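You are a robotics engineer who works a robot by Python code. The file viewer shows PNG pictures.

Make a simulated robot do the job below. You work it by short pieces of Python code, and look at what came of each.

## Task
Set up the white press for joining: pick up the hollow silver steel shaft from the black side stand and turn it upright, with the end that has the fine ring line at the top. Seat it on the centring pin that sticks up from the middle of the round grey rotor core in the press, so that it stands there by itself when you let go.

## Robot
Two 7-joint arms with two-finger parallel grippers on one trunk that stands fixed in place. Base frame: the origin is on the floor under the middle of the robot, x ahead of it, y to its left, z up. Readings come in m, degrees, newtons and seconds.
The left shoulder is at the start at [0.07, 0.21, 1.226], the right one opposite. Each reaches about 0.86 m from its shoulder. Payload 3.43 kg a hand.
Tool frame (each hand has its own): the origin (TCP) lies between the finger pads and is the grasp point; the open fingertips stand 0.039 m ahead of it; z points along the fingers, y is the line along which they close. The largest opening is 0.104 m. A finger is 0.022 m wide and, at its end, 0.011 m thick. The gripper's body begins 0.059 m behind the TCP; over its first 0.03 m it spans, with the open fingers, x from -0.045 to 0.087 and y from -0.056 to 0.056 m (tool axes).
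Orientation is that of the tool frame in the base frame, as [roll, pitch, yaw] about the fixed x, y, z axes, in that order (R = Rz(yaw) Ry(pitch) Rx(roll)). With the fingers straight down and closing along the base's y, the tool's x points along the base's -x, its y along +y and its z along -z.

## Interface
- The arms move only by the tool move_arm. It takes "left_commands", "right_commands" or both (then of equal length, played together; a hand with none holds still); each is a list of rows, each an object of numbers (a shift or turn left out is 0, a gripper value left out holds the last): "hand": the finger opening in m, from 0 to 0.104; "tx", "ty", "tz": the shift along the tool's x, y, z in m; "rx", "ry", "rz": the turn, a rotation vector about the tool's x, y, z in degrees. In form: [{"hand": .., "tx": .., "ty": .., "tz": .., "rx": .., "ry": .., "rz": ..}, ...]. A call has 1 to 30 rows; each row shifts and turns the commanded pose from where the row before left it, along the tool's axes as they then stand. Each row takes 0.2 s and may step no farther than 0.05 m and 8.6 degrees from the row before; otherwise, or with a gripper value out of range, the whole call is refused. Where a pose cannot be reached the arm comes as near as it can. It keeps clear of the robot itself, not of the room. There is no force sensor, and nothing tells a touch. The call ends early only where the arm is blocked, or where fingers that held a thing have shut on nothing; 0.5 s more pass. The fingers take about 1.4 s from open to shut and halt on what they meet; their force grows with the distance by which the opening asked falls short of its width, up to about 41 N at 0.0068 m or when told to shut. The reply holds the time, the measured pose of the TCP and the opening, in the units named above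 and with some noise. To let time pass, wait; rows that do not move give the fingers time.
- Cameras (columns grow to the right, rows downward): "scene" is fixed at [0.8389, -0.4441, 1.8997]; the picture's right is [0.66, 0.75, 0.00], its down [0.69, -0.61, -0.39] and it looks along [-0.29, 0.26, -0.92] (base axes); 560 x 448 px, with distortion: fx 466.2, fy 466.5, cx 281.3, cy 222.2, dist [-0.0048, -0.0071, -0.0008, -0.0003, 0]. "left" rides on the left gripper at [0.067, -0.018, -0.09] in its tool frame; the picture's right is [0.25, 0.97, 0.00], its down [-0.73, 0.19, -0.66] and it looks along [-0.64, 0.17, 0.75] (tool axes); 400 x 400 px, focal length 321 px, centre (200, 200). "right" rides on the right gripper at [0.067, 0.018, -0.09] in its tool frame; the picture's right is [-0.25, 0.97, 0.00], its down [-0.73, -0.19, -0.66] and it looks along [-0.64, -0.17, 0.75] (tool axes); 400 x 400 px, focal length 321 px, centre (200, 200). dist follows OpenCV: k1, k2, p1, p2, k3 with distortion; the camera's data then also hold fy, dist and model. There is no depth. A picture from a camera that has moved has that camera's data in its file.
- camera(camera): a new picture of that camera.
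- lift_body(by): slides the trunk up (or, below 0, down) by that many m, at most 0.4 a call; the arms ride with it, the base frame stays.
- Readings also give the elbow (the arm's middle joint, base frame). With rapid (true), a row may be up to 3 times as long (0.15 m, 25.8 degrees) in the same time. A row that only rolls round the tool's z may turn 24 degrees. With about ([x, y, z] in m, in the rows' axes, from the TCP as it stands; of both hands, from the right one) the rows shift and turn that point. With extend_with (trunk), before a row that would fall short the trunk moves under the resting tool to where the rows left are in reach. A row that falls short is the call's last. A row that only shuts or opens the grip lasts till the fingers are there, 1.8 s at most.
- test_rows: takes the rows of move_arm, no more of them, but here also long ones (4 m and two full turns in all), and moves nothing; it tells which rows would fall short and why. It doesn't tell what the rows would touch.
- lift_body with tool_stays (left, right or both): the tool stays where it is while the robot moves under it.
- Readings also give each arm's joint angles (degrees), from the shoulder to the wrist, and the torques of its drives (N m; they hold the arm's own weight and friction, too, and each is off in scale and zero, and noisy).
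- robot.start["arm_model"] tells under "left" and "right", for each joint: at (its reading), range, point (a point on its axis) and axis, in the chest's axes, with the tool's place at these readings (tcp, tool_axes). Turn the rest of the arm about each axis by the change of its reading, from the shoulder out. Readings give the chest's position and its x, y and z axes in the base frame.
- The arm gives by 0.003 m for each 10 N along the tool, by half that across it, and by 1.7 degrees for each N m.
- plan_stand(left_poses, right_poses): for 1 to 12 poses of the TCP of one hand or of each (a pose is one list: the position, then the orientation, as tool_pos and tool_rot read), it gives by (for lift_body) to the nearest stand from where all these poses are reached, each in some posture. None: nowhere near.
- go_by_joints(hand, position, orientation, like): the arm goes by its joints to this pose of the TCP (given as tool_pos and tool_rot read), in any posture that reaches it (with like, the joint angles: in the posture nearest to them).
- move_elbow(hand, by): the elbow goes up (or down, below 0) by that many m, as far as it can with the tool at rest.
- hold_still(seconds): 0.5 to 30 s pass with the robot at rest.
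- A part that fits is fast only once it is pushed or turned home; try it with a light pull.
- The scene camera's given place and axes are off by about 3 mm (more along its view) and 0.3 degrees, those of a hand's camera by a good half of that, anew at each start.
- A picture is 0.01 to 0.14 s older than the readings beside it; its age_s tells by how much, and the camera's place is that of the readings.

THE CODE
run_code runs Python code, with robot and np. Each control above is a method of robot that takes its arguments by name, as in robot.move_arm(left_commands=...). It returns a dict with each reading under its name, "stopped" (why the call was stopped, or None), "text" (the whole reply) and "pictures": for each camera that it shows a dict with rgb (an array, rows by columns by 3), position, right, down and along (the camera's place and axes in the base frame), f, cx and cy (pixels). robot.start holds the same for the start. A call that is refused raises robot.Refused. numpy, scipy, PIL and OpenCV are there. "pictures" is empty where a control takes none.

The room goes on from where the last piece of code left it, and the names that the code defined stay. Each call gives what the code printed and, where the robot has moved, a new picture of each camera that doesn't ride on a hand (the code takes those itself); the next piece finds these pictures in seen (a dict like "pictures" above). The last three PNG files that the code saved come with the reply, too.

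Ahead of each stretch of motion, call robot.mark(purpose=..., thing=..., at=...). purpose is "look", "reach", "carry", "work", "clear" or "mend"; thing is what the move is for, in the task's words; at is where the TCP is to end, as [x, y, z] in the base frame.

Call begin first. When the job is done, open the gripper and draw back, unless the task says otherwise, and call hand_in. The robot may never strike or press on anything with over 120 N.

Request:
begin()

```text
The code runs in /workdir/runs/start0.
t: 0.0
left_tool_pos: [0.4448, -0.0291, 1.2896]
left_tool_rot: [179.9, -0.2, 180.0]
left_gripper_width: 0.1041
left_joint angles: [157.8, -6.1, -132.6, 85.3, -39.9, 70.8, -171.8]
left_joint torques: [19.73, 8.08, -0.09, -7.98, -0.07, -0.14, -0.06]
left_elbow: [0.221, 0.1507, 1.5434]
right_tool_pos: [0.297, -0.333, 1.3078]
right_tool_rot: [179.9, -0.1, -179.9]
right_gripper_width: 0.1038
right_joint angles: [8.1, 146.7, 24.2, 117.0, -81.7, 63.7, 131.3]
right_joint torques: [4.7, 7.76, 3.79, -5.59, 0.1, 0.07, -0.03]
right_elbow: [0.0552, -0.3941, 1.5296]
trunk travel left (down, up): [-0.72, 0.22]
chest position: [0.0034, -0.0014, 1.2256]
chest axes: [[1.0, 0.0, -0.0024], [0.0, 1.0, 0.0016], [0.0024, -0.0016, 1.0]]
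at 0 s; pictures: scene
```

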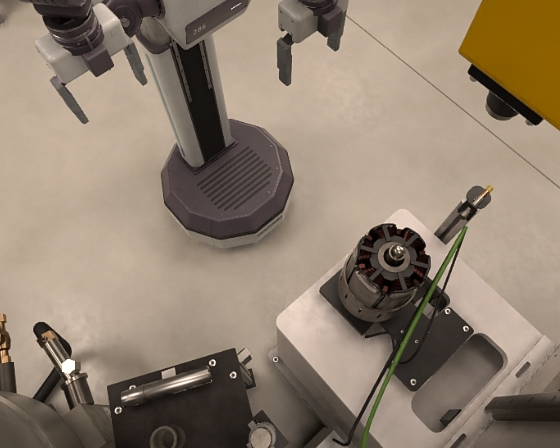

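```python
from PIL import Image
import cv2, json
print(robot.start.keys())
print(robot.start['arm_model'])
P={}
for c in ['scene','left','right']:
    r=robot.camera(camera=c)
    p=r['pictures'][c]; P[c]=p
    print(c,{k:v for k,v in p.items() if k!='rgb'})
    im=Image.fromarray(p['rgb']); im=im.resize((im.width*2,im.height*2),Image.LANCZOS); im.save(c+'.png')
print(r['text'])
```

```text
dict_keys(['stopped', 'text', 't', 'left_tool_pos', 'left_tool_rot', 'left_gripper_width', 'left_joint angles', 'left_joint torques', 'left_elbow', 'right_tool_pos', 'right_tool_rot', 'right_gripper_width', 'right_joint angles', 'right_joint torques', 'right_elbow', 'trunk travel left (down, up)', 'chest position', 'chest axes', 'pictures', 'arm_model'])
{'left': {'at': [157.82, -6.11, -132.62, 85.31, -39.9, 70.77, -171.82], 'range': [[-66.0, 170.0], [-23.0, 147.0], [-147.0, 147.0], [2.0, 144.0], [-84.0, 84.0], [-115.0, 115.0], [-172.0, 172.0]], 'point': [[0.0671, 0.1408, 0.0002], [0.0671, 0.2114, 0.0001], [0.1068, 0.2003, 0.0983], [0.2177, 0.152, 0.3176], [0.3673, -0.0141, 0.2906], [0.4382, -0.0243, 0.2659], [0.4384, -0.0244, 0.2109]], 'axis': [[0.0, -1.0, 0.0016], [-0.9269, 0.0006, 0.3752], [-0.3731, 0.1049, -0.9218], [0.7091, 0.673, -0.2104], [-0.323, 0.0448, -0.9454], [0.1419, 0.9899, -0.0016], [-0.0033, 0.0021, 1.0]], 'slides': [False, False, False, False, False, False, False], 'tcp': [0.4389, -0.0247, 0.0665], 'tool_axes': [[-1.0, -0.0003, -0.0033], [-0.0003, 1.0, -0.0021], [0.0033, -0.0021, -1.0]]}, 'right': {'at': [8.09, 146.67, 24.24, 117.04, -81.71, 63.67, 131.26], 'range': [[-66.0, 170.0], [-23.0, 147.0], [-147.0, 147.0], [2.0, 144.0], [-84.0, 84.0], [-115.0, 115.0], [-172.0, 172.0]], 'point': [[0.0671, -0.1369, 0.0006], [0.0671, -0.2076, 0.0007], [0.0543, -0.266, 0.0889],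 [0.051, -0.3919, 0.3054], [0.2448, -0.278, 0.3188], [0.2897, -0.3291, 0.2855], [0.2899, -0.3292, 0.2305]], 'axis': [[0.0, -1.0, 0.0016], [-0.9897, -0.0002, -0.1431], [-0.1196, -0.5482, 0.8278], [-0.4781, 0.7625, 0.4359], [0.2891, -0.3321, 0.8979], [0.7518, 0.6594, 0.0018], [0.0038, -0.0015, -1.0]], 'slides': [False, False, False, False, False, False, False], 'tcp': [0.2904, -0.3294, 0.086], 'tool_axes': [[-1.0, 0.0001, -0.0038], [0.0001, 1.0, -0.0015], [0.0038, -0.0015, -1.0]]}}
scene {'position': array([ 0.8389, -0.4441,  1.8997]), 'right': array([0.661 , 0.7504, 0.    ]), 'down': array([ 0.6918, -0.6094, -0.3874]), 'along': array([-0.2907,  0.2561, -0.9219]), 'f': 466.2, 'cx': 281.3, 'cy': 222.2, 'fy': 466.5, 'dist': array([-0.0048, -0.0071, -0.0008, -0.0003,  0.    ]), 'model': 'radial', 'age_s': 0.021}
left {'position': array([ 0.3771, -0.046 ,  1.3802]), 'right': array([-2.537e-01,  9.673e-01,  9.000e-04]), 'down': array([0.7301, 0.1909, 0.6562]), 'along': array([ 0.6346,  0.1671, -0.7545]), 'f': 321.0, 'cx': 200.0, 'cy': 200.0, 'age_s': 0.017}
right {'position': array([ 0.2287, -0.317 ,  1.3993]), 'right': array([0.2519, 0.9678, 0.0016]), 'down': array([ 0.7312, -0.1914,  0.6548]), 'along': array([ 0.6339, -0.1637, -0.7559]), 'f': 321.0, 'cx': 200.0, 'cy': 200.0, 'age_s': 0.041}
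taken
at 0 s; pictures: scene.png, left.png, right.png
```

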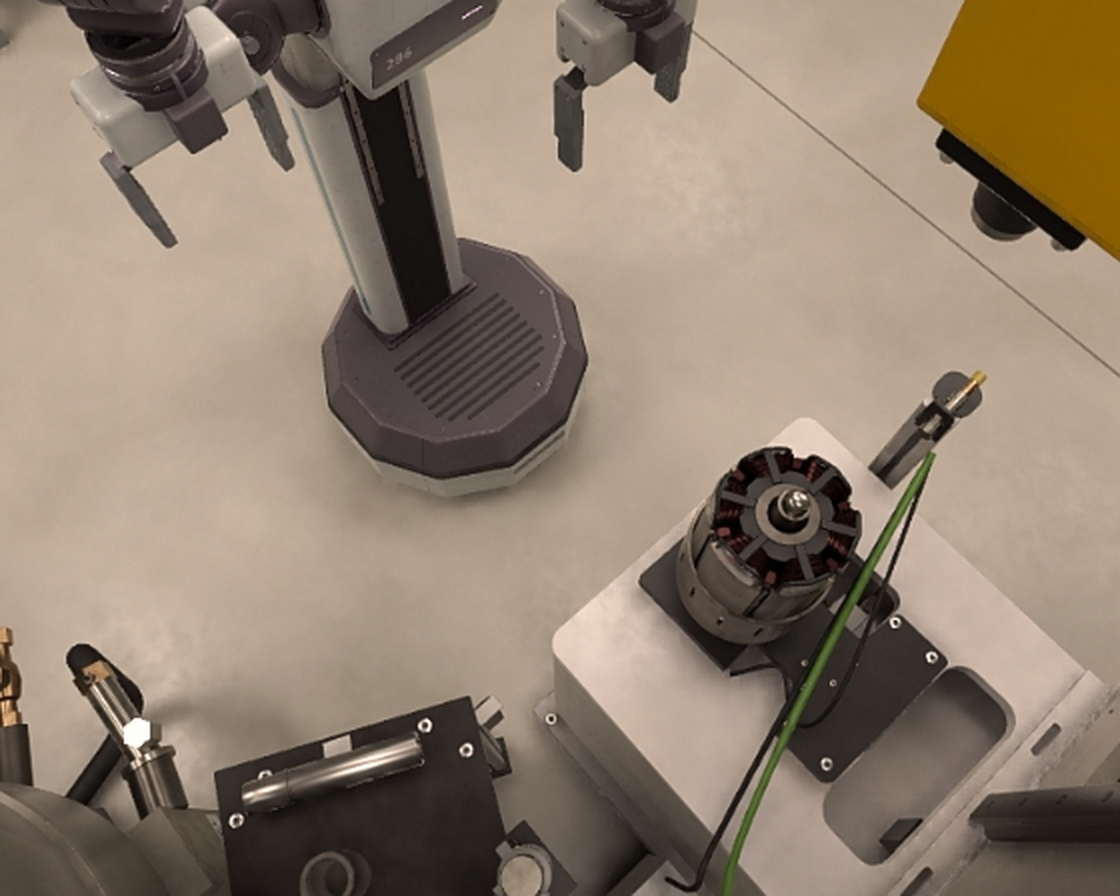

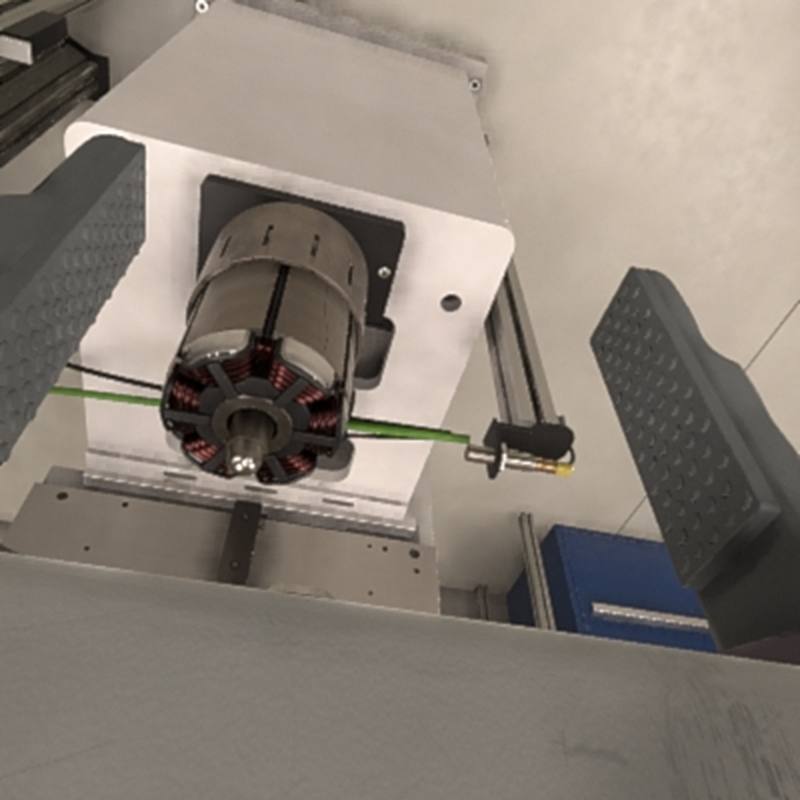

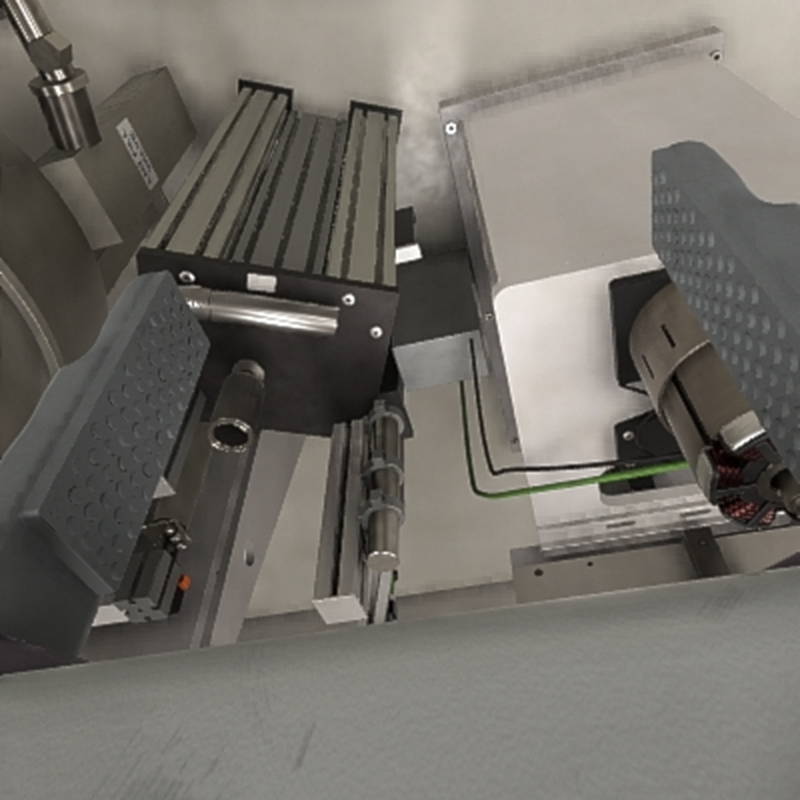

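```python
from PIL import ImageDraw
from scipy.spatial.transform import Rotation as Rot
def crop(p,x0,y0,x1,y1,s,name,grid=10,gamma=1.0):
    a=p['rgb'][y0:y1,x0:x1].astype(float)/255
    a=(a**gamma*255).astype(np.uint8)
    im=Image.fromarray(a).resize(((x1-x0)*s,(y1-y0)*s),Image.BICUBIC)
    d=ImageDraw.Draw(im)
    if grid:
        for x in range((x0//grid+1)*grid,x1,grid):
            X=(x-x0+.5)*s; d.line([(X,0),(X,8)],fill=(0,255,255)); d.text((X+2,8),str(x),fill=(0,255,255))
        for y in range((y0//grid+1)*grid,y1,grid):
            Y=(y-y0+.5)*s; d.line([(0,Y),(8,Y)],fill=(0,255,255)); d.text((10,Y-5),str(y),fill=(0,255,255))
    if name: im.save(name)
    return im
def ray(p,u,v):
    x=(u-p['cx'])/p['f']; y=(v-p['cy'])/p.get('fy',p['f'])
    if 'dist' in p:
        K=np.array([[p['f'],0,p['cx']],[0,p['fy'],p['cy']],[0,0,1]])
        x,y=cv2.undistortPoints(np.array([[[u,v]]],float),K,np.array(p['dist']))[0,0]
    d=p['along']+x*p['right']+y*p['down']
    return np.array(p['position']),d/np.linalg.norm(d)
def proj(p,X):
    X=np.atleast_2d(np.array(X,float))-p['position']
    c=np.stack([X@p['right'],X@p['down'],X@p['along']],1)
    K=np.array([[p['f'],0,p['cx']],[0,p.get('fy',p['f']),p['cy']],[0,0,1]])
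    return cv2.projectPoints(c,np.zeros(3),np.zeros(3),K,np.array(p.get('dist',np.zeros(5))))[0][:,0].squeeze()
def tri(*rs):
    A=np.zeros((3,3));b=np.zeros(3)
    for o,d in rs:
        M=np.eye(3)-np.outer(d,d);A+=M;b+=M@o
    X=np.linalg.solve(A,b)
    return X,[round(float(np.linalg.norm(np.cross(X-o,d))),4) for o,d in rs]
def onz(r,z):
    o,d=r; return o+d*(z-o[2])/d[2]
np.set_printoptions(precision=4,suppress=True)
crop(P['scene'],100,340,260,448,7,'a.png')
crop(P['right'],60,110,220,240,7,'b.png')
crop(P['scene'],335,205,455,325,8,'c.png')
```

```text
at 0 s; pictures: a.png, b.png, c.png
```

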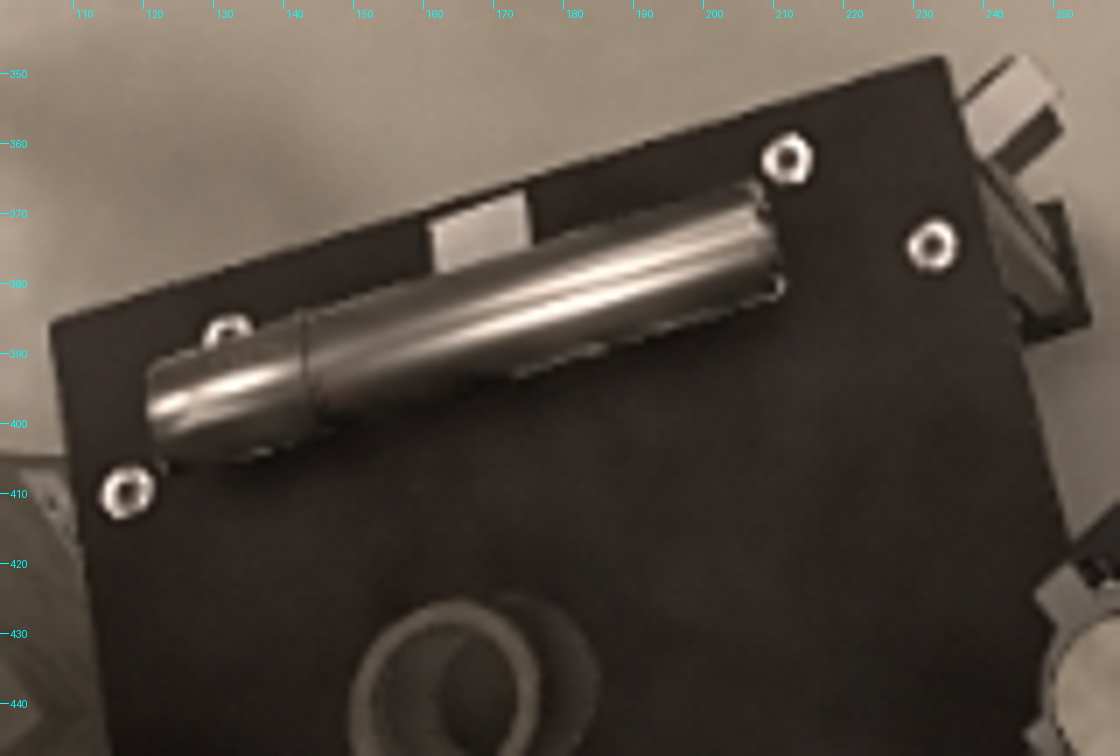

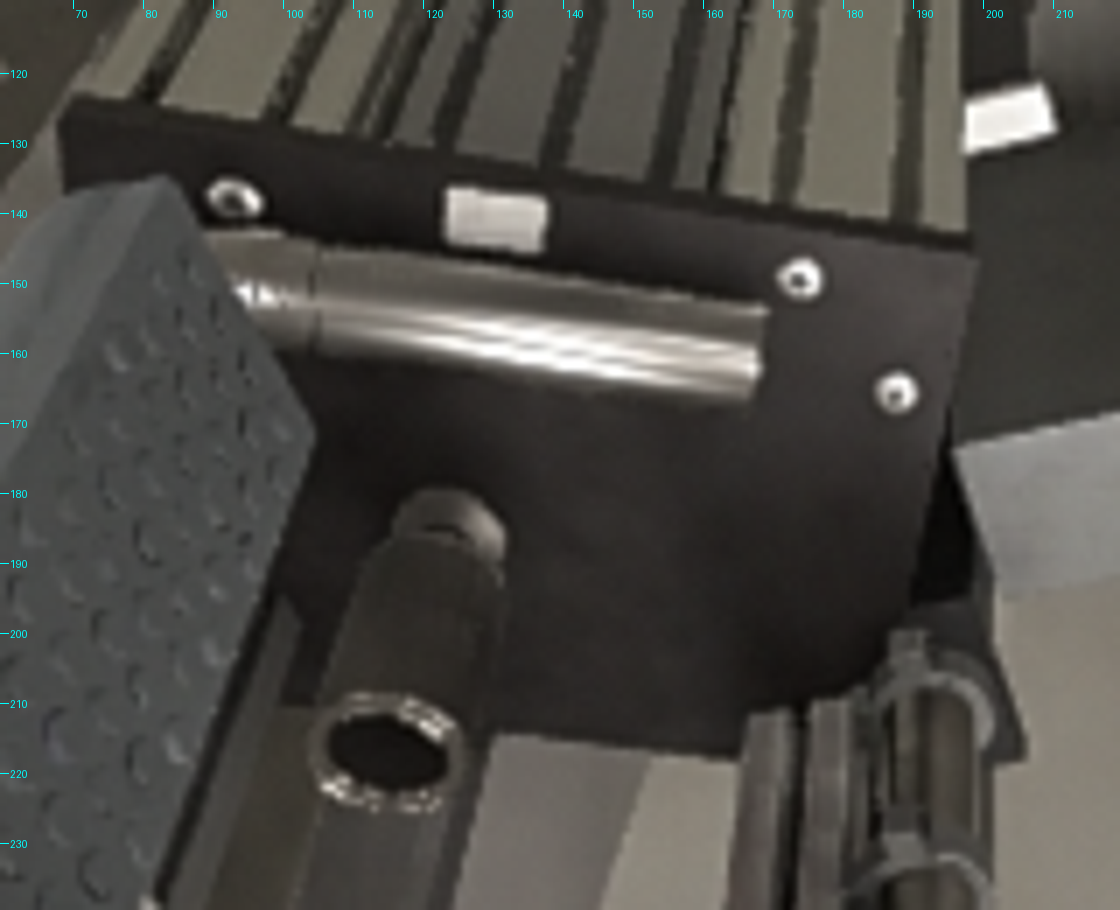

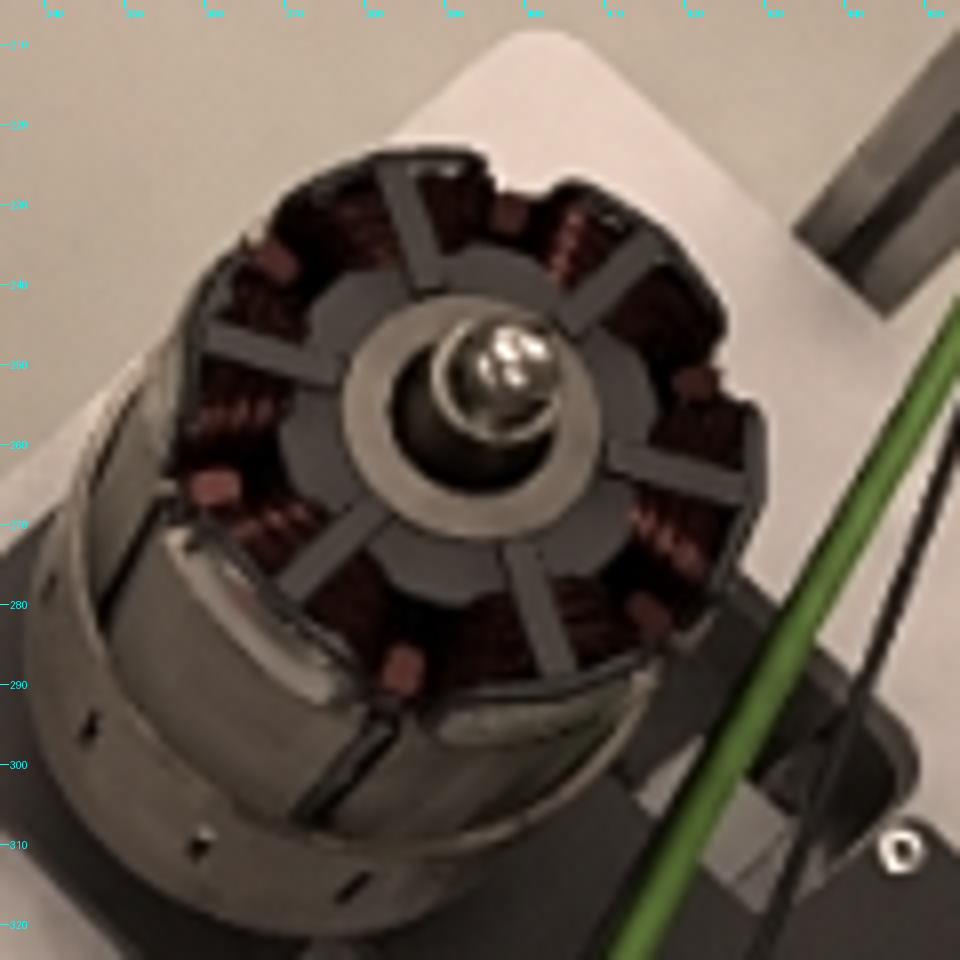

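```python
S,L,R=P['scene'],P['left'],P['right']
for nm,a,b in [('screw1',(212,362.2),(173.7,149.3)),('screw2',(232.7,374.6),(187.5,165.7)),('screw3',(132,387.5),(93,138.2)),('corner',(234.5,347.5),(199,146)),('corner2',(106.5,386),(68,127)),('label',(174.5,366.5),(137.7,137.5)),('label',(161,371.7),(123.3,136.2)),('end',(209.5,373.8),(168,160)),('ring',(143.7,392.8),(104.7,152)),('tube',(163,440),(115,217)),('sens',(262,436),(191,280))]:
    print(nm,*tri(ray(S,*a),ray(R,*b)))
print('pin',tri(ray(S,398.5,249.5),ray(L,121.5,232)))
crop(L,75,160,185,255,9,'a.png')
crop(R,330,200,400,280,10,'b.png')
crop(R,80,180,260,340,6,'c.png',gamma=.7)
```

```text
screw1 [ 0.6305 -0.4887  0.7055] [0.0001, 0.0001]
screw2 [ 0.6871 -0.4688  0.7059] [0.0001, 0.0001]
screw3 [ 0.5497 -0.6701  0.7067] [0.0004, 0.0004]
corner [ 0.6392 -0.4248  0.7025] [0.0004, 0.0004]
corner2 [ 0.5066 -0.714   0.7074] [0.001, 0.001]
label [ 0.5772 -0.5644  0.7035] [0.0, 0.0]
label [ 0.5651 -0.5969  0.7034] [0.0003, 0.0003]
end [ 0.65   -0.5094  0.7175] [0.0, 0.0]
ring [ 0.5829 -0.6514  0.7258] [0.0014, 0.0014]
tube [ 0.7081 -0.6576  0.8283] [0.0003, 0.0003]
sens [ 0.838  -0.4939  0.9532] [0.0026, 0.0026]
pin (array([ 0.762 , -0.0706,  1.0359]), [0.0007, 0.0007])
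at 0 s; pictures: a.png, b.png, c.png
```

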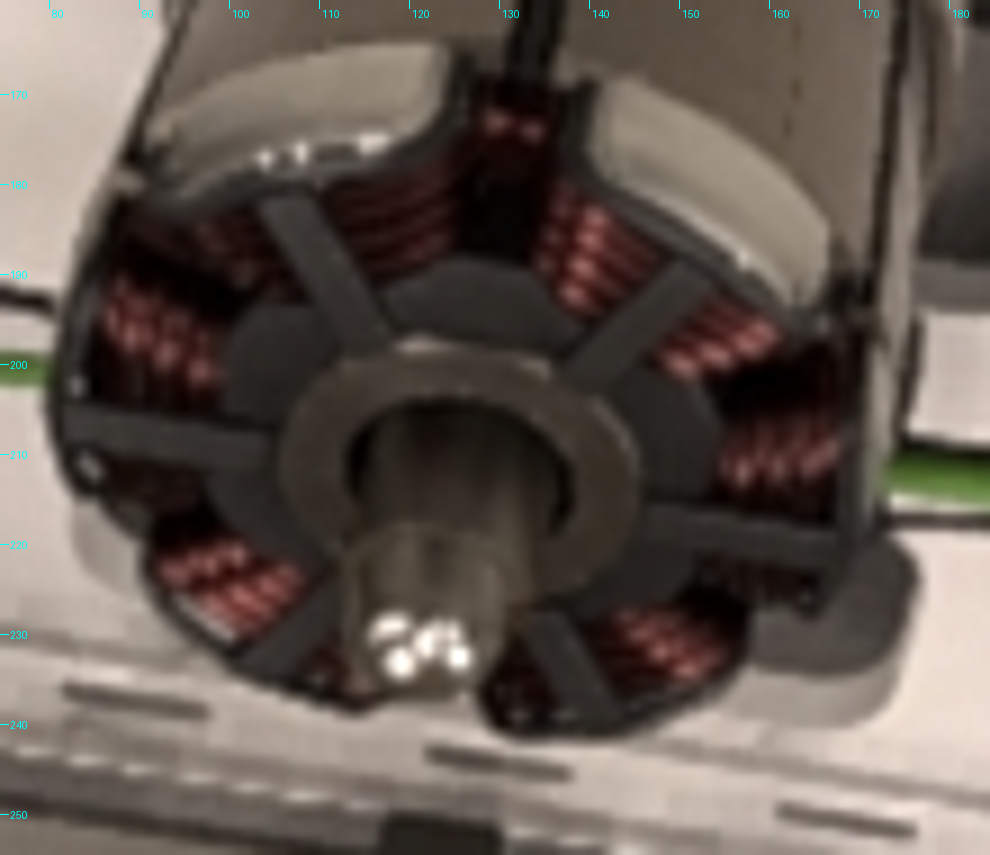

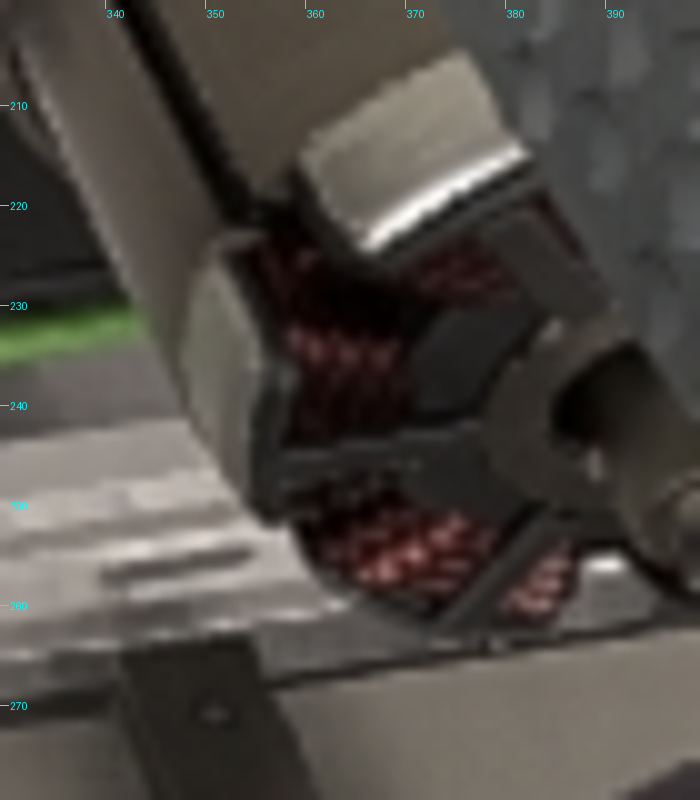

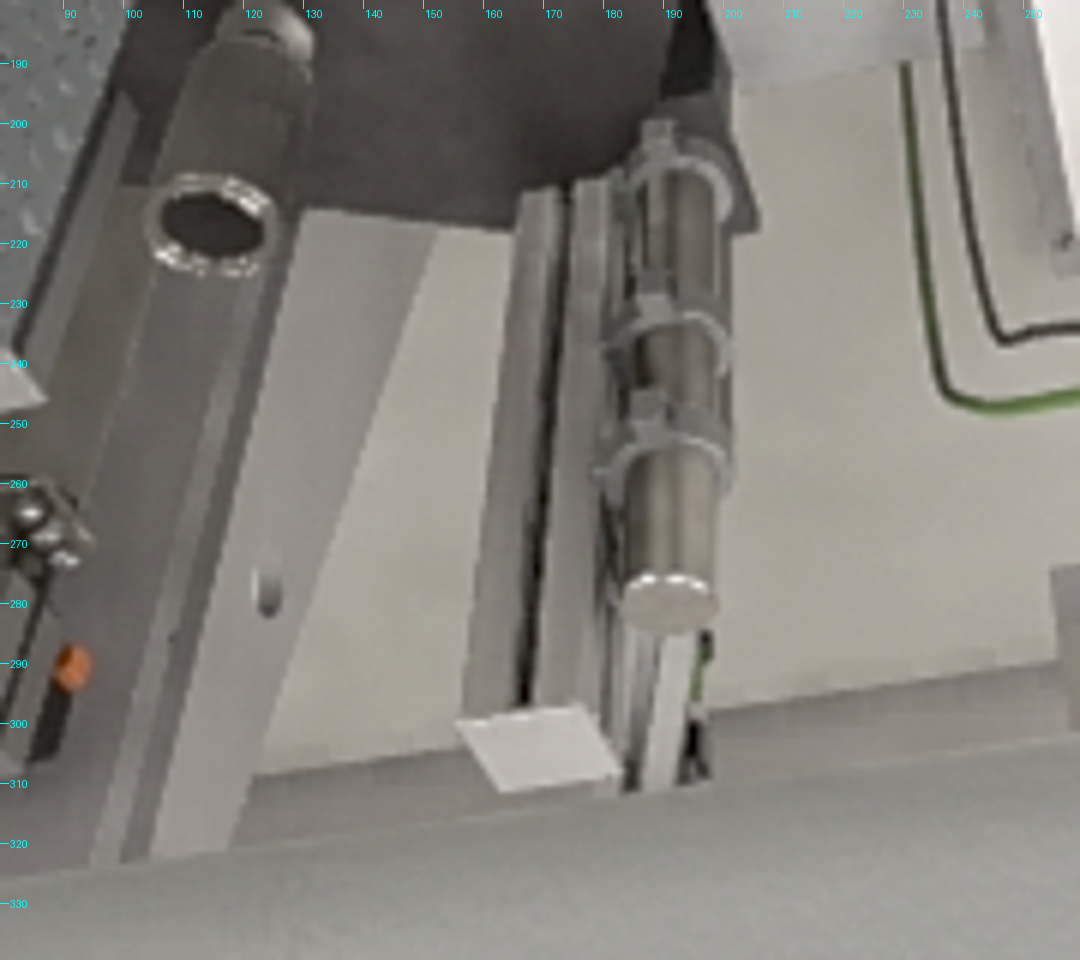

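```python
def avg(c,n=6):
    ps=[robot.camera(camera=c)['pictures'][c] for i in range(n)]
    p=dict(ps[-1]); p['rgb']=np.mean([q['rgb'] for q in ps],0).round().astype(np.uint8)
    for k in ['position','right','down','along']: p[k]=np.mean([q[k] for q in ps],0)
    return p
S0,L0,R0=avg('scene'),avg('left'),avg('right')
for z in [0.95,1.0,1.036,1.1,1.2,1.3,1.35,1.4,1.45,1.5]:
    print(z,proj(S0,[0.762,-0.0706,z]),proj(L0,[0.762,-0.0706,z]))
A=onz(ray(S0,121.5,399.3),0.724);B=onz(ray(S0,209.8,373.6),0.724)
print(A,B,np.linalg.norm(A-B),(A+B)/2,np.degrees(np.arctan2(*(B-A)[[1,0]])))
print('dia',np.linalg.norm(onz(ray(S0,207.5,365),0.724)-onz(ray(S0,211.5,382),0.724)))
def eul(M): return Rot.from_matrix(M).as_euler('xyz',degrees=True)
def frame(x,z):
    x=np.array(x,float);z=np.array(z,float);x/=np.linalg.norm(x);z-=x*(x@z);z/=np.linalg.norm(z)
    return np.stack([x,np.cross(z,x),z],1)
u=(A-B)/np.linalg.norm(A-B); C=(A+B)/2; n=np.array([-u[1],u[0],0]); print(u,n)
for t in [0,5,10,15]:
    z=np.array([0,0,-1])*np.cos(np.radians(t))+n*np.sin(np.radians(t))
    M=frame(u,z)
    print(t,robot.plan_stand(right_poses=[list(C-0.022*z)+list(eul(M))])['text'])
crop(S0,370,228,420,278,18,'a.png',grid=5,gamma=.7)
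crop(L0,100,192,150,242,18,'b.png',grid=5,gamma=.6)
crop(S0,440,40,560,160,7,'c.png',gamma=.7)
```

```text
0.95 [388.8895 263.0509] [130.7495 196.6021]
1.0 [394.1244 255.5069] [125.8197 216.3434]
1.036 [398.2199 249.6039] [121.8095 232.4023]
1.1 [406.2845 237.9777] [113.489  265.7217]
1.2 [421.3766 216.2115] [ 96.2111 334.9112]
1.3 [440.6024 188.465 ] [ 70.2614 438.8269]
1.35 [452.3325 171.5248] [ 51.7017 513.1492]
1.4 [465.9186 151.8925] [ 26.9241 612.3711]
1.45 [481.8342 128.8755] [ -7.8249 751.5237]
1.5 [500.7254 101.5257] [-60.0809 960.7832]
[ 0.5592 -0.7009  0.724 ] [ 0.6512 -0.5082  0.724 ] 0.21347894400262565 [ 0.6052 -0.6046  0.724 ] 64.49544153096656
dia 0.04094891771487661
[-0.4306 -0.9026  0.    ] [ 0.9026 -0.4306  0.    ]
0 by: None
5 by: None
10 by: None
15 by: -0.3
at 0 s; pictures: scene, a.png, b.png, c.png
```

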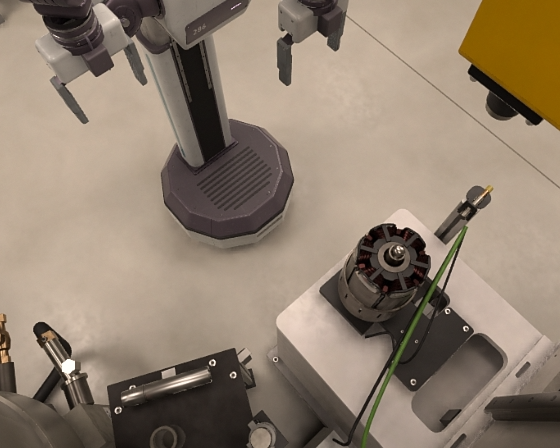

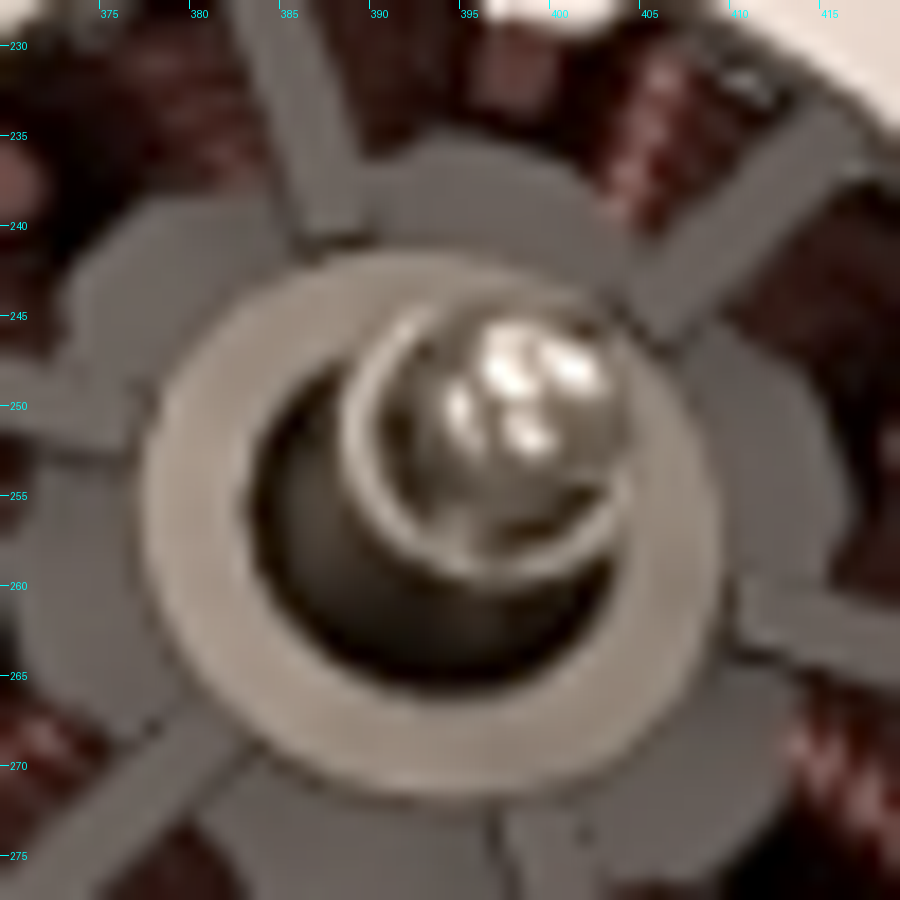

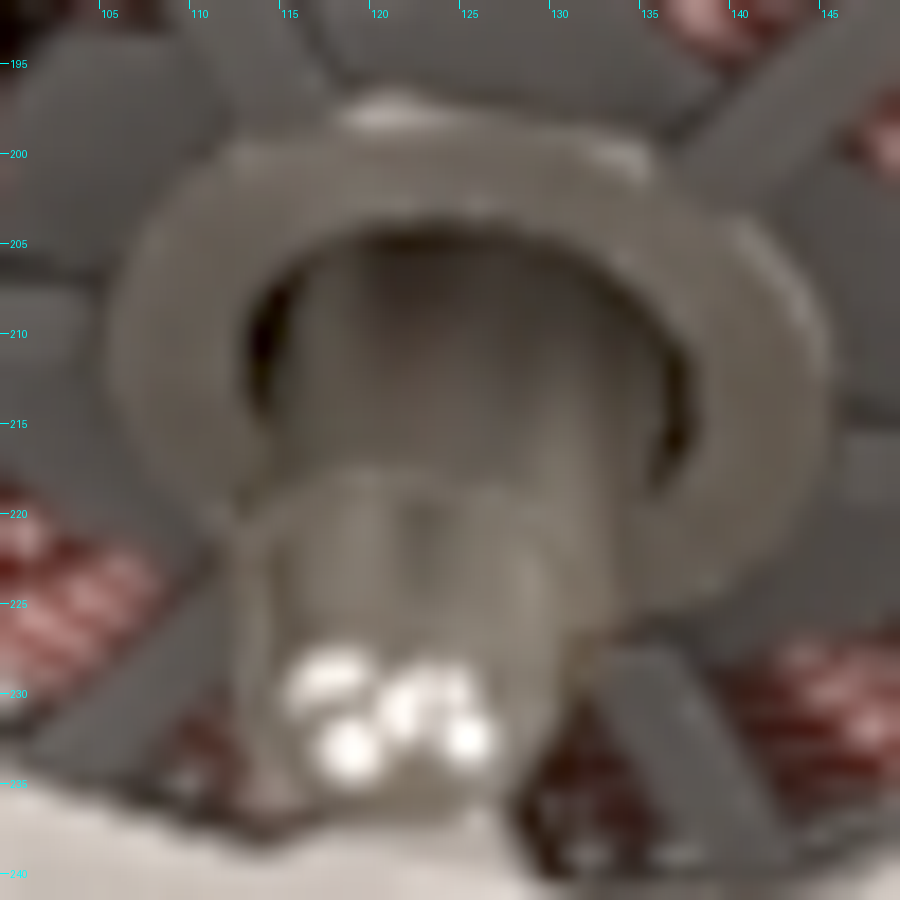

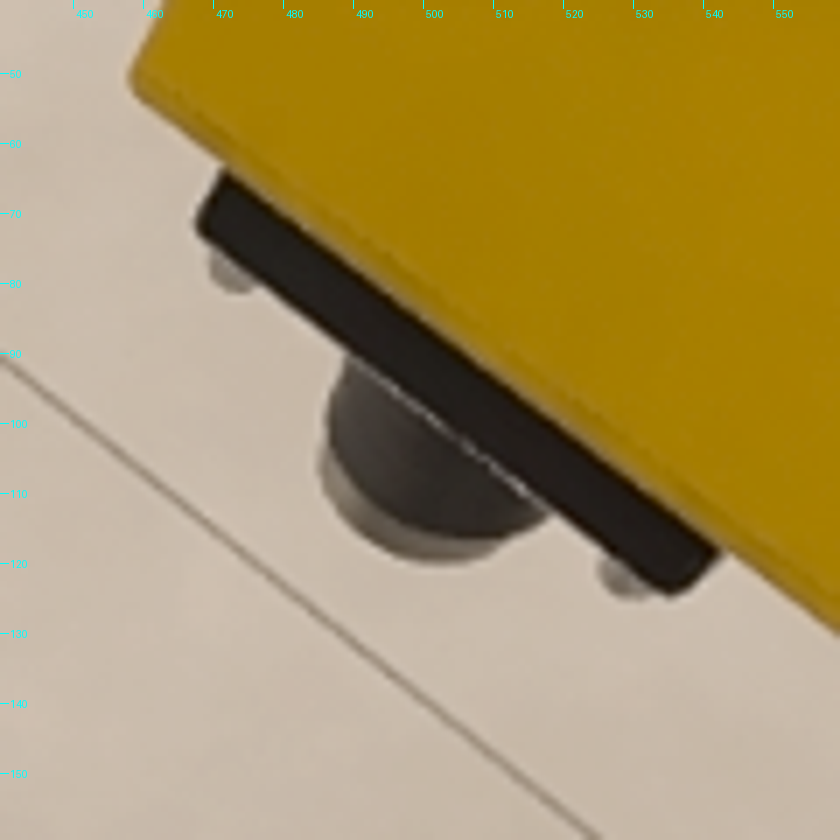

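```python
from scipy.optimize import least_squares, minimize
AM=robot.start['arm_model']
def fk(q,side='right',chest=None,pts=False):
    m=AM[side]; Rm=np.eye(3); t=np.zeros(3); out=[]
    for i in range(7):
        p=np.array(m['point'][i]);a=np.array(m['axis'][i]);a=a/np.linalg.norm(a)
        out.append(Rm@p+t)
        Ri=cv2.Rodrigues(a*np.radians(q[i]-m['at'][i]))[0]
        t=t+Rm@(p-Ri@p); Rm=Rm@Ri
    pos=Rm@np.array(m['tcp'])+t; M=Rm@np.array(m['tool_axes']).T
    c=np.array([0.0034,-0.0014,1.2256 if chest is None else chest])
    if pts: return np.array(out+[pos])+c
    return pos+c,M
q0=np.array(robot.start['right_joint angles'])
print(fk(q0))
rng=np.array(AM['right']['range'])
def ik(pos,M,chest,qi,side='right',margin=2,w=1e-5):
    def f(q):
        p,Mm=fk(q,side,chest)
        return np.r_[p-pos,0.2*Rot.from_matrix(Mm@M.T).as_rotvec(),w*(q-qi)]
    r=least_squares(f,np.clip(qi,rng[:,0]+margin+.01,rng[:,1]-margin-.01),bounds=(rng[:,0]+margin,rng[:,1]-margin),max_nfev=60)
    return r.x,np.linalg.norm(r.fun[:6])
rs=np.random.RandomState(0)
def ikall(pos,M,chest,n=6):
    o=[ik(pos,M,chest,q0 if i==0 else rs.uniform(rng[:,0],rng[:,1])) for i in range(n)]
    return sorted(o,key=lambda a:a[1])
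def gpose(t,p,s=0,sign=1,d=0.022):
    z=np.array([0,0,-1])*np.cos(np.radians(t))+n*np.sin(np.radians(t))
    M=frame(sign*u,z)
    z2=z*np.cos(np.radians(p))+u*np.sin(np.radians(p))
    M=np.stack([np.cross(M[:,1],z2),M[:,1],z2],1)
    return C+s*u-d*z2,M
import time;t0=time.time()
for t in [0,8,15]:
  for p in [-15,0,15]:
    for sg in [1]:
        pos,M=gpose(t,p,0,sg)
        o=ikall(pos,M,0.93,4)
        print(t,p,sg,o[0][0].round(0),round(o[0][1],4))
print(time.time()-t0)
```

```text
(array([ 0.2938, -0.3308,  1.3118]), array([[-1.    ,  0.0016,  0.0038],
       [ 0.0016,  1.    , -0.0012],
       [-0.0038, -0.0012, -1.    ]]))
0 -15 1 [-64. 137.  -3.  40.  -0.  67.  75.] 0.0309
0 0 1 [-64. 145. -12.  43.  -3.  64.  76.] 0.0254
0 15 1 [ 84.  33. -11.  13.  -5. -96. -92.] 0.0001
8 -15 1 [-64. 136.  -1.  41.  -0.  63.  72.] 0.011
8 0 1 [ 89.  42.  -2.   4. -46. -84. -60.] 0.0
8 15 1 [106.  27. 134.  30.  47.  56. 126.] 0.0
15 -15 1 [-62. 133.   7.  45. -14.  55.  58.] 0.0
15 0 1 [-59. 141.  -0.  53. -22.  45.  60.] 0.0
15 15 1 [ 82.  42. -16.  22. -77. -80. -21.] 0.0
2.118765115737915
at 0 s; pictures: none, as the robot has not moved
```

```python
qa=np.array([-59,141,0,53,-22,45,60.])
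for t in [4,8,10,12,15]:
  for ch in [0.85,0.9,0.95,1.0,1.05,1.1]:
    pos,M=gpose(t,0,0,1,0.026)
    q,e=ik(pos,M,ch,qa,margin=1)
    o=ikall(pos,M,ch,5)
    print(t,ch,q.round(0),round(e,4),'|',o[0][0].round(0),round(o[0][1],4))
for t in [6,8,10,11,12,13,14]:
    pos,M=gpose(t,0,0,1,0.026)
    print(t,robot.plan_stand(right_poses=[list(pos)+list(eul(M))])['text'])
```

```text
4 0.85 [-65. 146. -14.  26.   2.  80.  80.] 0.0044 | [-64. 145. -16.  27.   9.  79.  86.] 0.006
4 0.9 [-65. 146. -14.  36.   1.  70.  79.] 0.0071 | [-64. 145. -14.  37.   2.  69.  80.] 0.0095
4 0.95 [-65. 145. -12.  45.  -3.  59.  76.] 0.0157 | [-64. 145. -12.  46.  -4.  58.  75.] 0.0179
4 1.0 [-65. 143.  -8.  53.  -7.  48.  72.] 0.0299 | [100.  35. 145.  27.  51.  51. 123.] 0.0187
4 1.05 [-65. 141.  -5.  61.  -9.  36.  70.] 0.0497 | [  73.   35.   11.   11.   -0.  -83. -101.] 0.0005
4 1.1 [-65. 138.  -3.  68. -10.  27.  68.] 0.0751 | [  68.   35.   14.   11.   -0.  -77. -101.] 0.0075
8 0.85 [-60. 146. -19.  35.  11.  72.  88.] 0.0 | [-62. 145. -22.  31.  23.  73.  98.] 0.0
8 0.9 [-64. 145.  -5.  37. -20.  65.  62.] 0.0 | [  78.   38.   18.   28.  -37. -104.  -70.] 0.0
8 0.95 [-65. 145. -11.  45.  -3.  56.  76.] 0.0051 | [  67.   34.   17.   41.   -6. -104.  -96.] 0.0
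8 1.0 [-65. 143.  -8.  54.  -7.  45.  72.] 0.0198 | [ 80.  42.  -0.   6. -45. -78. -61.] 0.0
8 1.05 [-65. 140.  -4.  62.  -9.  33.  69.] 0.0406 | [ 61.  36.  19.  30. -23. -89. -81.] 0.0
8 1.1 [-65. 137.  -2.  69. -10.  23.  68.] 0.0672 | [ 61.  35.  17.  21. -12. -80. -91.] 0.0
10 0.85 [-59. 146.  -4.  36. -29.  67.  54.] 0.002 | [  82.   37.   18.   33.  -33. -109.  -74.] 0.0
10 0.9 [-61. 145.  -4.  42. -22.  60.  61.] 0.0 | [-61. 145.  -6.  43. -19.  60.  63.] 0.0
10 0.95 [-65. 144.  -8.  45.  -9.  55.  71.] 0.0 | [ 74.  40.  18.  25. -52. -95. -56.] 0.0
10 1.0 [-65. 143.  -7.  54.  -8.  43.  72.] 0.0149 | [ 62.  36.  24.  37. -33. -97. -74.] 0.0
10 1.05 [-65. 140.  -4.  62.  -9.  31.  69.] 0.0362 | [  89.   37. -145.   17.  -51.   48.   29.] 0.0033
10 1.1 [-65. 137.  -2.  69.  -9.  22.  67.] 0.0634 | [  66.   30.   24.   17.   33.  -73. -134.] 0.0
12 0.85 [-56. 146.  -7.  43. -23.  62.  60.] 0.0 | [  79.   36.   22.   38.  -36. -111.  -72.] 0.0
12 0.9 [-59. 144.  -3.  46. -23.  55.  60.] 0.0 | [ 90.  44.  -1.   9. -62. -85. -46.] 0.0
12 0.95 [-64. 142.   0.  48. -21.  50.  61.] 0.0 | [  62.   33.   14.   49.   14. -105. -113.] 0.0
12 1.0 [-65. 142.  -7.  55.  -8.  41.  71.] 0.0101 | [ 75.  43.   2.  16. -61. -76. -45.] 0.0
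12 1.05 [-65. 139.  -3.  63.  -9.  30.  69.] 0.0319 | [  94.   41. -145.   28.  -47.   40.   34.] 0.0
12 1.1 [-65. 137.  -2.  70.  -9.  20.  67.] 0.0598 | [ 55.  36.  20.  30. -31. -79. -74.] 0.0
15 0.85 [-52. 145.  -5.  49. -25.  55.  59.] 0.0 | [  77.   36.   -6.   41.   46. -112. -139.] 0.0
15 0.9 [-55. 143.  -2.  52. -24.  48.  59.] 0.0 | [  70.   35.    0.   45.   45. -108. -138.] 0.0
15 0.95 [-60. 141.   1.  53. -22.  43.  61.] 0.0 | [-62. 138.  11.  50. -35.  41.  50.] 0.0
15 1.0 [-65. 142.  -6.  56.  -8.  39.  71.] 0.003 | [ 66.  42.  14.  29. -65. -83. -42.] 0.0
15 1.05 [-65. 139.  -3.  64.  -9.  27.  69.] 0.0257 | [ 60.  41.  12.  29. -58. -76. -47.] 0.0
15 1.1 [-65. 136.  -1.  71.  -9.  17.  67.] 0.0547 | [  74.   30.   47.    8.   54.  -49. -162.] 0.0
6 by: None
8 by: None
10 by: None
11 by: -0.3
12 by: -0.3
13 by: -0.2
14 by: -0.2
at 0 s; pictures: scene
```

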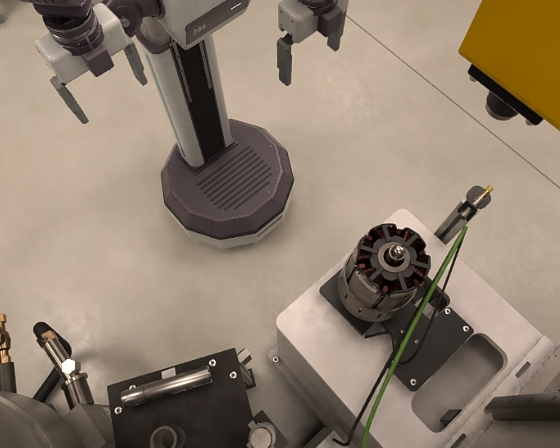

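```python
from scipy.spatial.transform import Slerp
print('press corner',tri(ray(S0,402,209),ray(L0,256,116)),tri(ray(S0,277,320),ray(L0,34,64)))
print('ring',tri(ray(S0,393.4,256.6),ray(L0,125.5,212.3)))
def simpath(p0,M0,p1,M1,c0,c1,q,N=12,show=False):
    sl=Slerp([0,1],Rot.from_matrix([M0,M1]));em=0
    for s in np.linspace(0,1,N+1)[1:]:
        q,e=ik(p0+(p1-p0)*s,sl(s).as_matrix(),c0+(c1-c0)*s,q,w=1e-4);em=max(em,e)
        if show: print(round(s,2),q.round(0),round(e,4))
    return q,em
pg,Mg=gpose(12,0,0,1,0.027)
qg,_=ik(pg,Mg,0.89,qa)
PIN=np.array([0.762,-0.0706,1.02])
def fpose(a,h=0.107,d=0.027,sg=1):
    z=np.array([np.cos(np.radians(a)),np.sin(np.radians(a)),0])
    return PIN+[0,0,h]-d*z,frame([0,0,sg],z)
pl=pg+[-0.06,0.03,0.14]
ql,_=simpath(pg,Mg,pl,Mg,0.89,0.89,qg,4,True)
for ch in [0.89,1.05,1.2256]:
  for a in [0,20,40,60,80]:
    pf,Mf=fpose(a)
    q,em=simpath(pl,Mg,pf,Mf,0.89,ch,ql)
    print(ch,a,q.round(0),round(em,4),'turn',round(np.degrees(Rot.from_matrix(Mf@Mg.T).magnitude())),fk(q,chest=ch,pts=True)[[3,5]].round(2).tolist())
```

```text
press corner (array([0.6596, 0.157 , 0.7264]), [0.0012, 0.0012]) (array([ 0.6624, -0.3038,  0.7355]), [0.0007, 0.0007])
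ring (array([ 0.7615, -0.0715,  0.9924]), [0.0013, 0.0013])
0.25 [-51. 145.  -5.  51. -28.  56.  57.] 0.0001
0.5 [-45. 145.  -2.  53. -39.  56.  49.] 0.0003
0.75 [-42. 145.   2.  52. -53.  55.  39.] 0.0006
1.0 [-40. 145.   9.  47. -69.  54.  26.] 0.0018
0.89 0 [-64. 145.  93.  93. -29. -43. -67.] 0.0717 turn 128 [[0.35, -0.39, 1.03], [0.52, -0.16, 1.09]]
0.89 20 [-63. 145.  92.  86. -25. -24. -69.] 0.0311 turn 141 [[0.34, -0.39, 1.03], [0.54, -0.18, 1.11]]
0.89 40 [-63. 145.  88.  75. -17.   3. -72.] 0.0145 turn 154 [[0.34, -0.39, 1.03], [0.58, -0.22, 1.12]]
0.89 60 [-64. 145.  83.  64.  -5.  28. -71.] 0.0337 turn 168 [[0.35, -0.39, 1.02], [0.61, -0.27, 1.11]]
0.89 80 [-64. 145. 101.  31. -82.  72. 170.] 0.2634 turn 178 [[0.34, -0.39, 1.03], [0.58, -0.42, 1.09]]
1.05 0 [-64. 145.  71. 103. -17. -51. -59.] 0.0584 turn 128 [[0.35, -0.39, 1.18], [0.52, -0.15, 1.13]]
1.05 20 [-64. 145.  67.  97.  -5. -35. -65.] 0.0142 turn 141 [[0.35, -0.39, 1.18], [0.54, -0.16, 1.13]]
1.05 40 [-63. 145.  56.  85.  13.  -6. -67.] 0.0003 turn 154 [[0.35, -0.39, 1.17], [0.59, -0.22, 1.13]]
1.05 60 [-64. 145.  52.  73.  24.  20. -62.] 0.026 turn 168 [[0.35, -0.39, 1.17], [0.62, -0.27, 1.14]]
1.05 80 [-64. 145.  75.  38. -82.  89. 170.] 0.2476 turn 178 [[0.35, -0.39, 1.18], [0.59, -0.42, 1.18]]
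1.2256 0 [-64. 145.  48. 109.   1. -49. -58.] 0.1009 turn 128 [[0.35, -0.39, 1.34], [0.5, -0.18, 1.2]]
1.2256 20 [-64. 145.  42. 103.  14. -34. -66.] 0.0713 turn 141 [[0.35, -0.4, 1.34], [0.52, -0.2, 1.19]]
1.2256 40 [-64. 145.  36.  96.  25. -14. -69.] 0.0641 turn 154 [[0.35, -0.4, 1.34], [0.55, -0.24, 1.19]]
1.2256 60 [-64. 145.  33.  87.  31.   6. -69.] 0.082 turn 168 [[0.35, -0.4, 1.34], [0.58, -0.27, 1.2]]
1.2256 80 [-64. 145.  59.  46. -82.  92. 170.] 0.284 turn 178 [[0.35, -0.39, 1.35], [0.59, -0.43, 1.31]]
at 0 s; pictures: none, as the robot has not moved
```

```python
print('hex',tri(ray(S0,70,368),ray(R0,27,26)),'collar',tri(ray(S0,75,382),ray(R0,29,42)))
print('box',onz(ray(S0,110,410),0.4),onz(ray(S0,40,410),0.7),onz(ray(S0,3,316),0.7))
qb=np.array([62,38,20,38,-35,-92,-72.])
for t in [6,9,12]:
 for ch in [0.97,1.0,1.03,1.06]:
  pg,Mg=gpose(t,0,0,1,0.026)
  qg,e=ik(pg,Mg,ch,qb)
  ql,em=simpath(pg,Mg,pg+[0,0,0.1]-0.02*n,Mg,ch,ch,qg,4)
  print(t,ch,qg.round(0),round(e,4),ql.round(0),round(em,4),fk(qg,chest=ch,pts=True)[[3,4,5]].round(2).tolist())
pg,Mg=gpose(10,0,0,1,0.026);qg,e=ik(pg,Mg,1.03,qb)
pl=pg+[0,0,0.195]
for a in [0,20,30,40,60]:
    pf,Mf=fpose(a)
    q,em=simpath(pl,Mg,pf,Mf,1.2256,1.2256,qg,show=a==30)
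    print(a,q.round(0),round(em,4),fk(q,pts=True)[[3,5]].round(2).tolist())
print('joint path')
qp,_=ik(pl+[0,0,.1]-0.03*n,Mg,1.2256,qg)
for s in np.linspace(0,1,9):
    p,M=fk(q0+(qp-q0)*s);print(p,M[:,2])
```

```text
hex (array([ 0.3153, -0.828 ,  0.4314]), [0.0047, 0.0047]) collar (array([ 0.355 , -0.8443,  0.4258]), [0.0005, 0.0005])
box [ 0.4846 -0.8145  0.4   ] [ 0.4449 -0.8669  0.7   ] [ 0.1832 -0.8234  0.7   ]
6 0.97 [ 72.  38.  17.  27. -29. -98. -77.] 0.0 [  81.   38.   23.   29.  -47. -113.  -62.] 0.0007 [[0.34, -0.43, 0.91], [0.51, -0.58, 0.93], [0.58, -0.59, 0.95]]
6 1.0 [ 69.  37.  16.  25. -28. -94. -78.] 0.0 [  74.   36.   26.   37.  -40. -113.  -69.] 0.0005 [[0.34, -0.43, 0.93], [0.51, -0.58, 0.94], [0.58, -0.59, 0.95]]
6 1.03 [ 67.  37.  15.  23. -25. -89. -80.] 0.0 [  69.   35.   27.   42.  -34. -111.  -74.] 0.0002 [[0.34, -0.43, 0.95], [0.51, -0.57, 0.94], [0.58, -0.59, 0.95]]
6 1.06 [ 67.  37.  14.  19. -19. -84. -85.] 0.0 [  64.   34.   27.   43.  -30. -109.  -78.] 0.0003 [[0.34, -0.43, 0.98], [0.51, -0.57, 0.95], [0.58, -0.59, 0.95]]
9 0.97 [  67.   36.   23.   35.  -35. -100.  -72.] 0.0 [  82.   38.   28.   28.  -60. -113.  -51.] 0.0009 [[0.34, -0.43, 0.89], [0.5, -0.58, 0.92], [0.57, -0.59, 0.95]]
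9 1.0 [ 64.  37.  22.  34. -34. -96. -73.] 0.0 [  75.   36.   31.   35.  -56. -113.  -56.] 0.0011 [[0.33, -0.43, 0.91], [0.5, -0.58, 0.93], [0.57, -0.59, 0.95]]
9 1.03 [ 62.  37.  21.  31. -33. -91. -73.] 0.0 [  66.   33.   31.   47.  -40. -112.  -71.] 0.0001 [[0.33, -0.43, 0.93], [0.5, -0.58, 0.93], [0.57, -0.59, 0.95]]
9 1.06 [ 61.  37.  19.  28. -30. -86. -75.] 0.0 [  63.   33.   32.   47.  -39. -109.  -71.] 0.0001 [[0.33, -0.43, 0.95], [0.5, -0.58, 0.94], [0.57, -0.59, 0.95]]
12 0.97 [  63.   35.   27.   42.  -38. -101.  -71.] 0.0 [  83.   39.   30.   26.  -72. -113.  -41.] 0.0017 [[0.34, -0.42, 0.87], [0.49, -0.58, 0.92], [0.56, -0.58, 0.94]]
12 1.0 [ 60.  35.  26.  41. -38. -97. -71.] 0.0 [  65.   33.   26.   55.  -21. -113.  -87.] 0.0055 [[0.33, -0.42, 0.89], [0.49, -0.58, 0.92], [0.56, -0.58, 0.94]]
12 1.03 [ 58.  35.  25.  39. -37. -92. -71.] 0.0 [  64.   32.   35.   52.  -42. -113.  -70.] 0.0001 [[0.32, -0.43, 0.91], [0.49, -0.58, 0.93], [0.56, -0.58, 0.94]]
12 1.06 [ 56.  36.  23.  36. -35. -87. -72.] 0.0 [  60.   32.   35.   52.  -42. -109.  -70.] 0.0001 [[0.32, -0.43, 0.93], [0.49, -0.58, 0.93], [0.56, -0.58, 0.94]]
0 [ 105.   16. -130.   93.   -7.  -71.  -45.] 0.0005 [[0.41, -0.28, 1.3], [0.54, -0.07, 1.13]]
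20 [  59.   31.  -63.   94.    7.  -35. -121.] 0.0005 [[0.35, -0.37, 1.08], [0.55, -0.15, 1.13]]
0.08 [ 52.  28.  31.  58. -44. -98. -72.] 0.0002
0.17 [ 47.  21.  33.  72. -50. -98. -74.] 0.0001
0.25 [ 44.  16.  32.  83. -55. -95. -76.] 0.0001
0.33 [ 40.  14.  28.  91. -58. -89. -77.] 0.0001
0.42 [ 36.  16.  19.  97. -56. -81. -77.] 0.0002
0.5 [ 33.  22.   6. 102. -45. -73. -80.] 0.0003
0.58 [ 32.  27.  -7. 105. -31. -65. -89.] 0.0004
0.67 [  33.   28.  -16.  105.  -20.  -57. -101.] 0.0002
0.75 [  35.   28.  -21.  104.  -14.  -49. -111.] 0.0001
0.83 [  38.   27.  -25.  101.  -14.  -41. -119.] 0.0001
0.92 [  42.   25.  -29.   96.  -15.  -32. -126.] 0.0001
1.0 [  47.   24.  -33.   90.  -18.  -23. -132.] 0.0001
30 [  47.   24.  -33.   90.  -18.  -23. -132.] 0.0004 [[0.33, -0.34, 1.02], [0.57, -0.18, 1.13]]
40 [  46.   14.  -10.   81.  -43.  -15. -143.] 0.0002 [[0.34, -0.29, 1.01], [0.59, -0.22, 1.13]]
60 [  63.    9.   13.   39.  -76.  -11. -170.] 0.0007 [[0.4, -0.27, 1.1], [0.65, -0.27, 1.13]]
joint path
[ 0.2938 -0.3308  1.3118] [ 0.0038 -0.0012 -1.    ]
[ 0.3624 -0.4061  1.3747] [ 0.5191  0.0139 -0.8546]
[ 0.3913 -0.5115  1.4403] [ 0.8412 -0.0729 -0.5358]
[ 0.387  -0.6378  1.461 ] [ 0.9251 -0.2692 -0.2679]
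[ 0.38   -0.7521  1.4101] [ 0.8518 -0.4775 -0.2155]
[ 0.3999 -0.8142  1.3006] [ 0.7295 -0.5654 -0.3849]
[ 0.4532 -0.7996  1.1759] [ 0.5968 -0.4679 -0.6519]
[ 0.5201 -0.7141  1.0823] [ 0.4159 -0.2492 -0.8746]
[ 0.5741 -0.5897  1.0446] [ 0.1567 -0.0748 -0.9848]
at 0 s; pictures: none, as the robot has not moved
```

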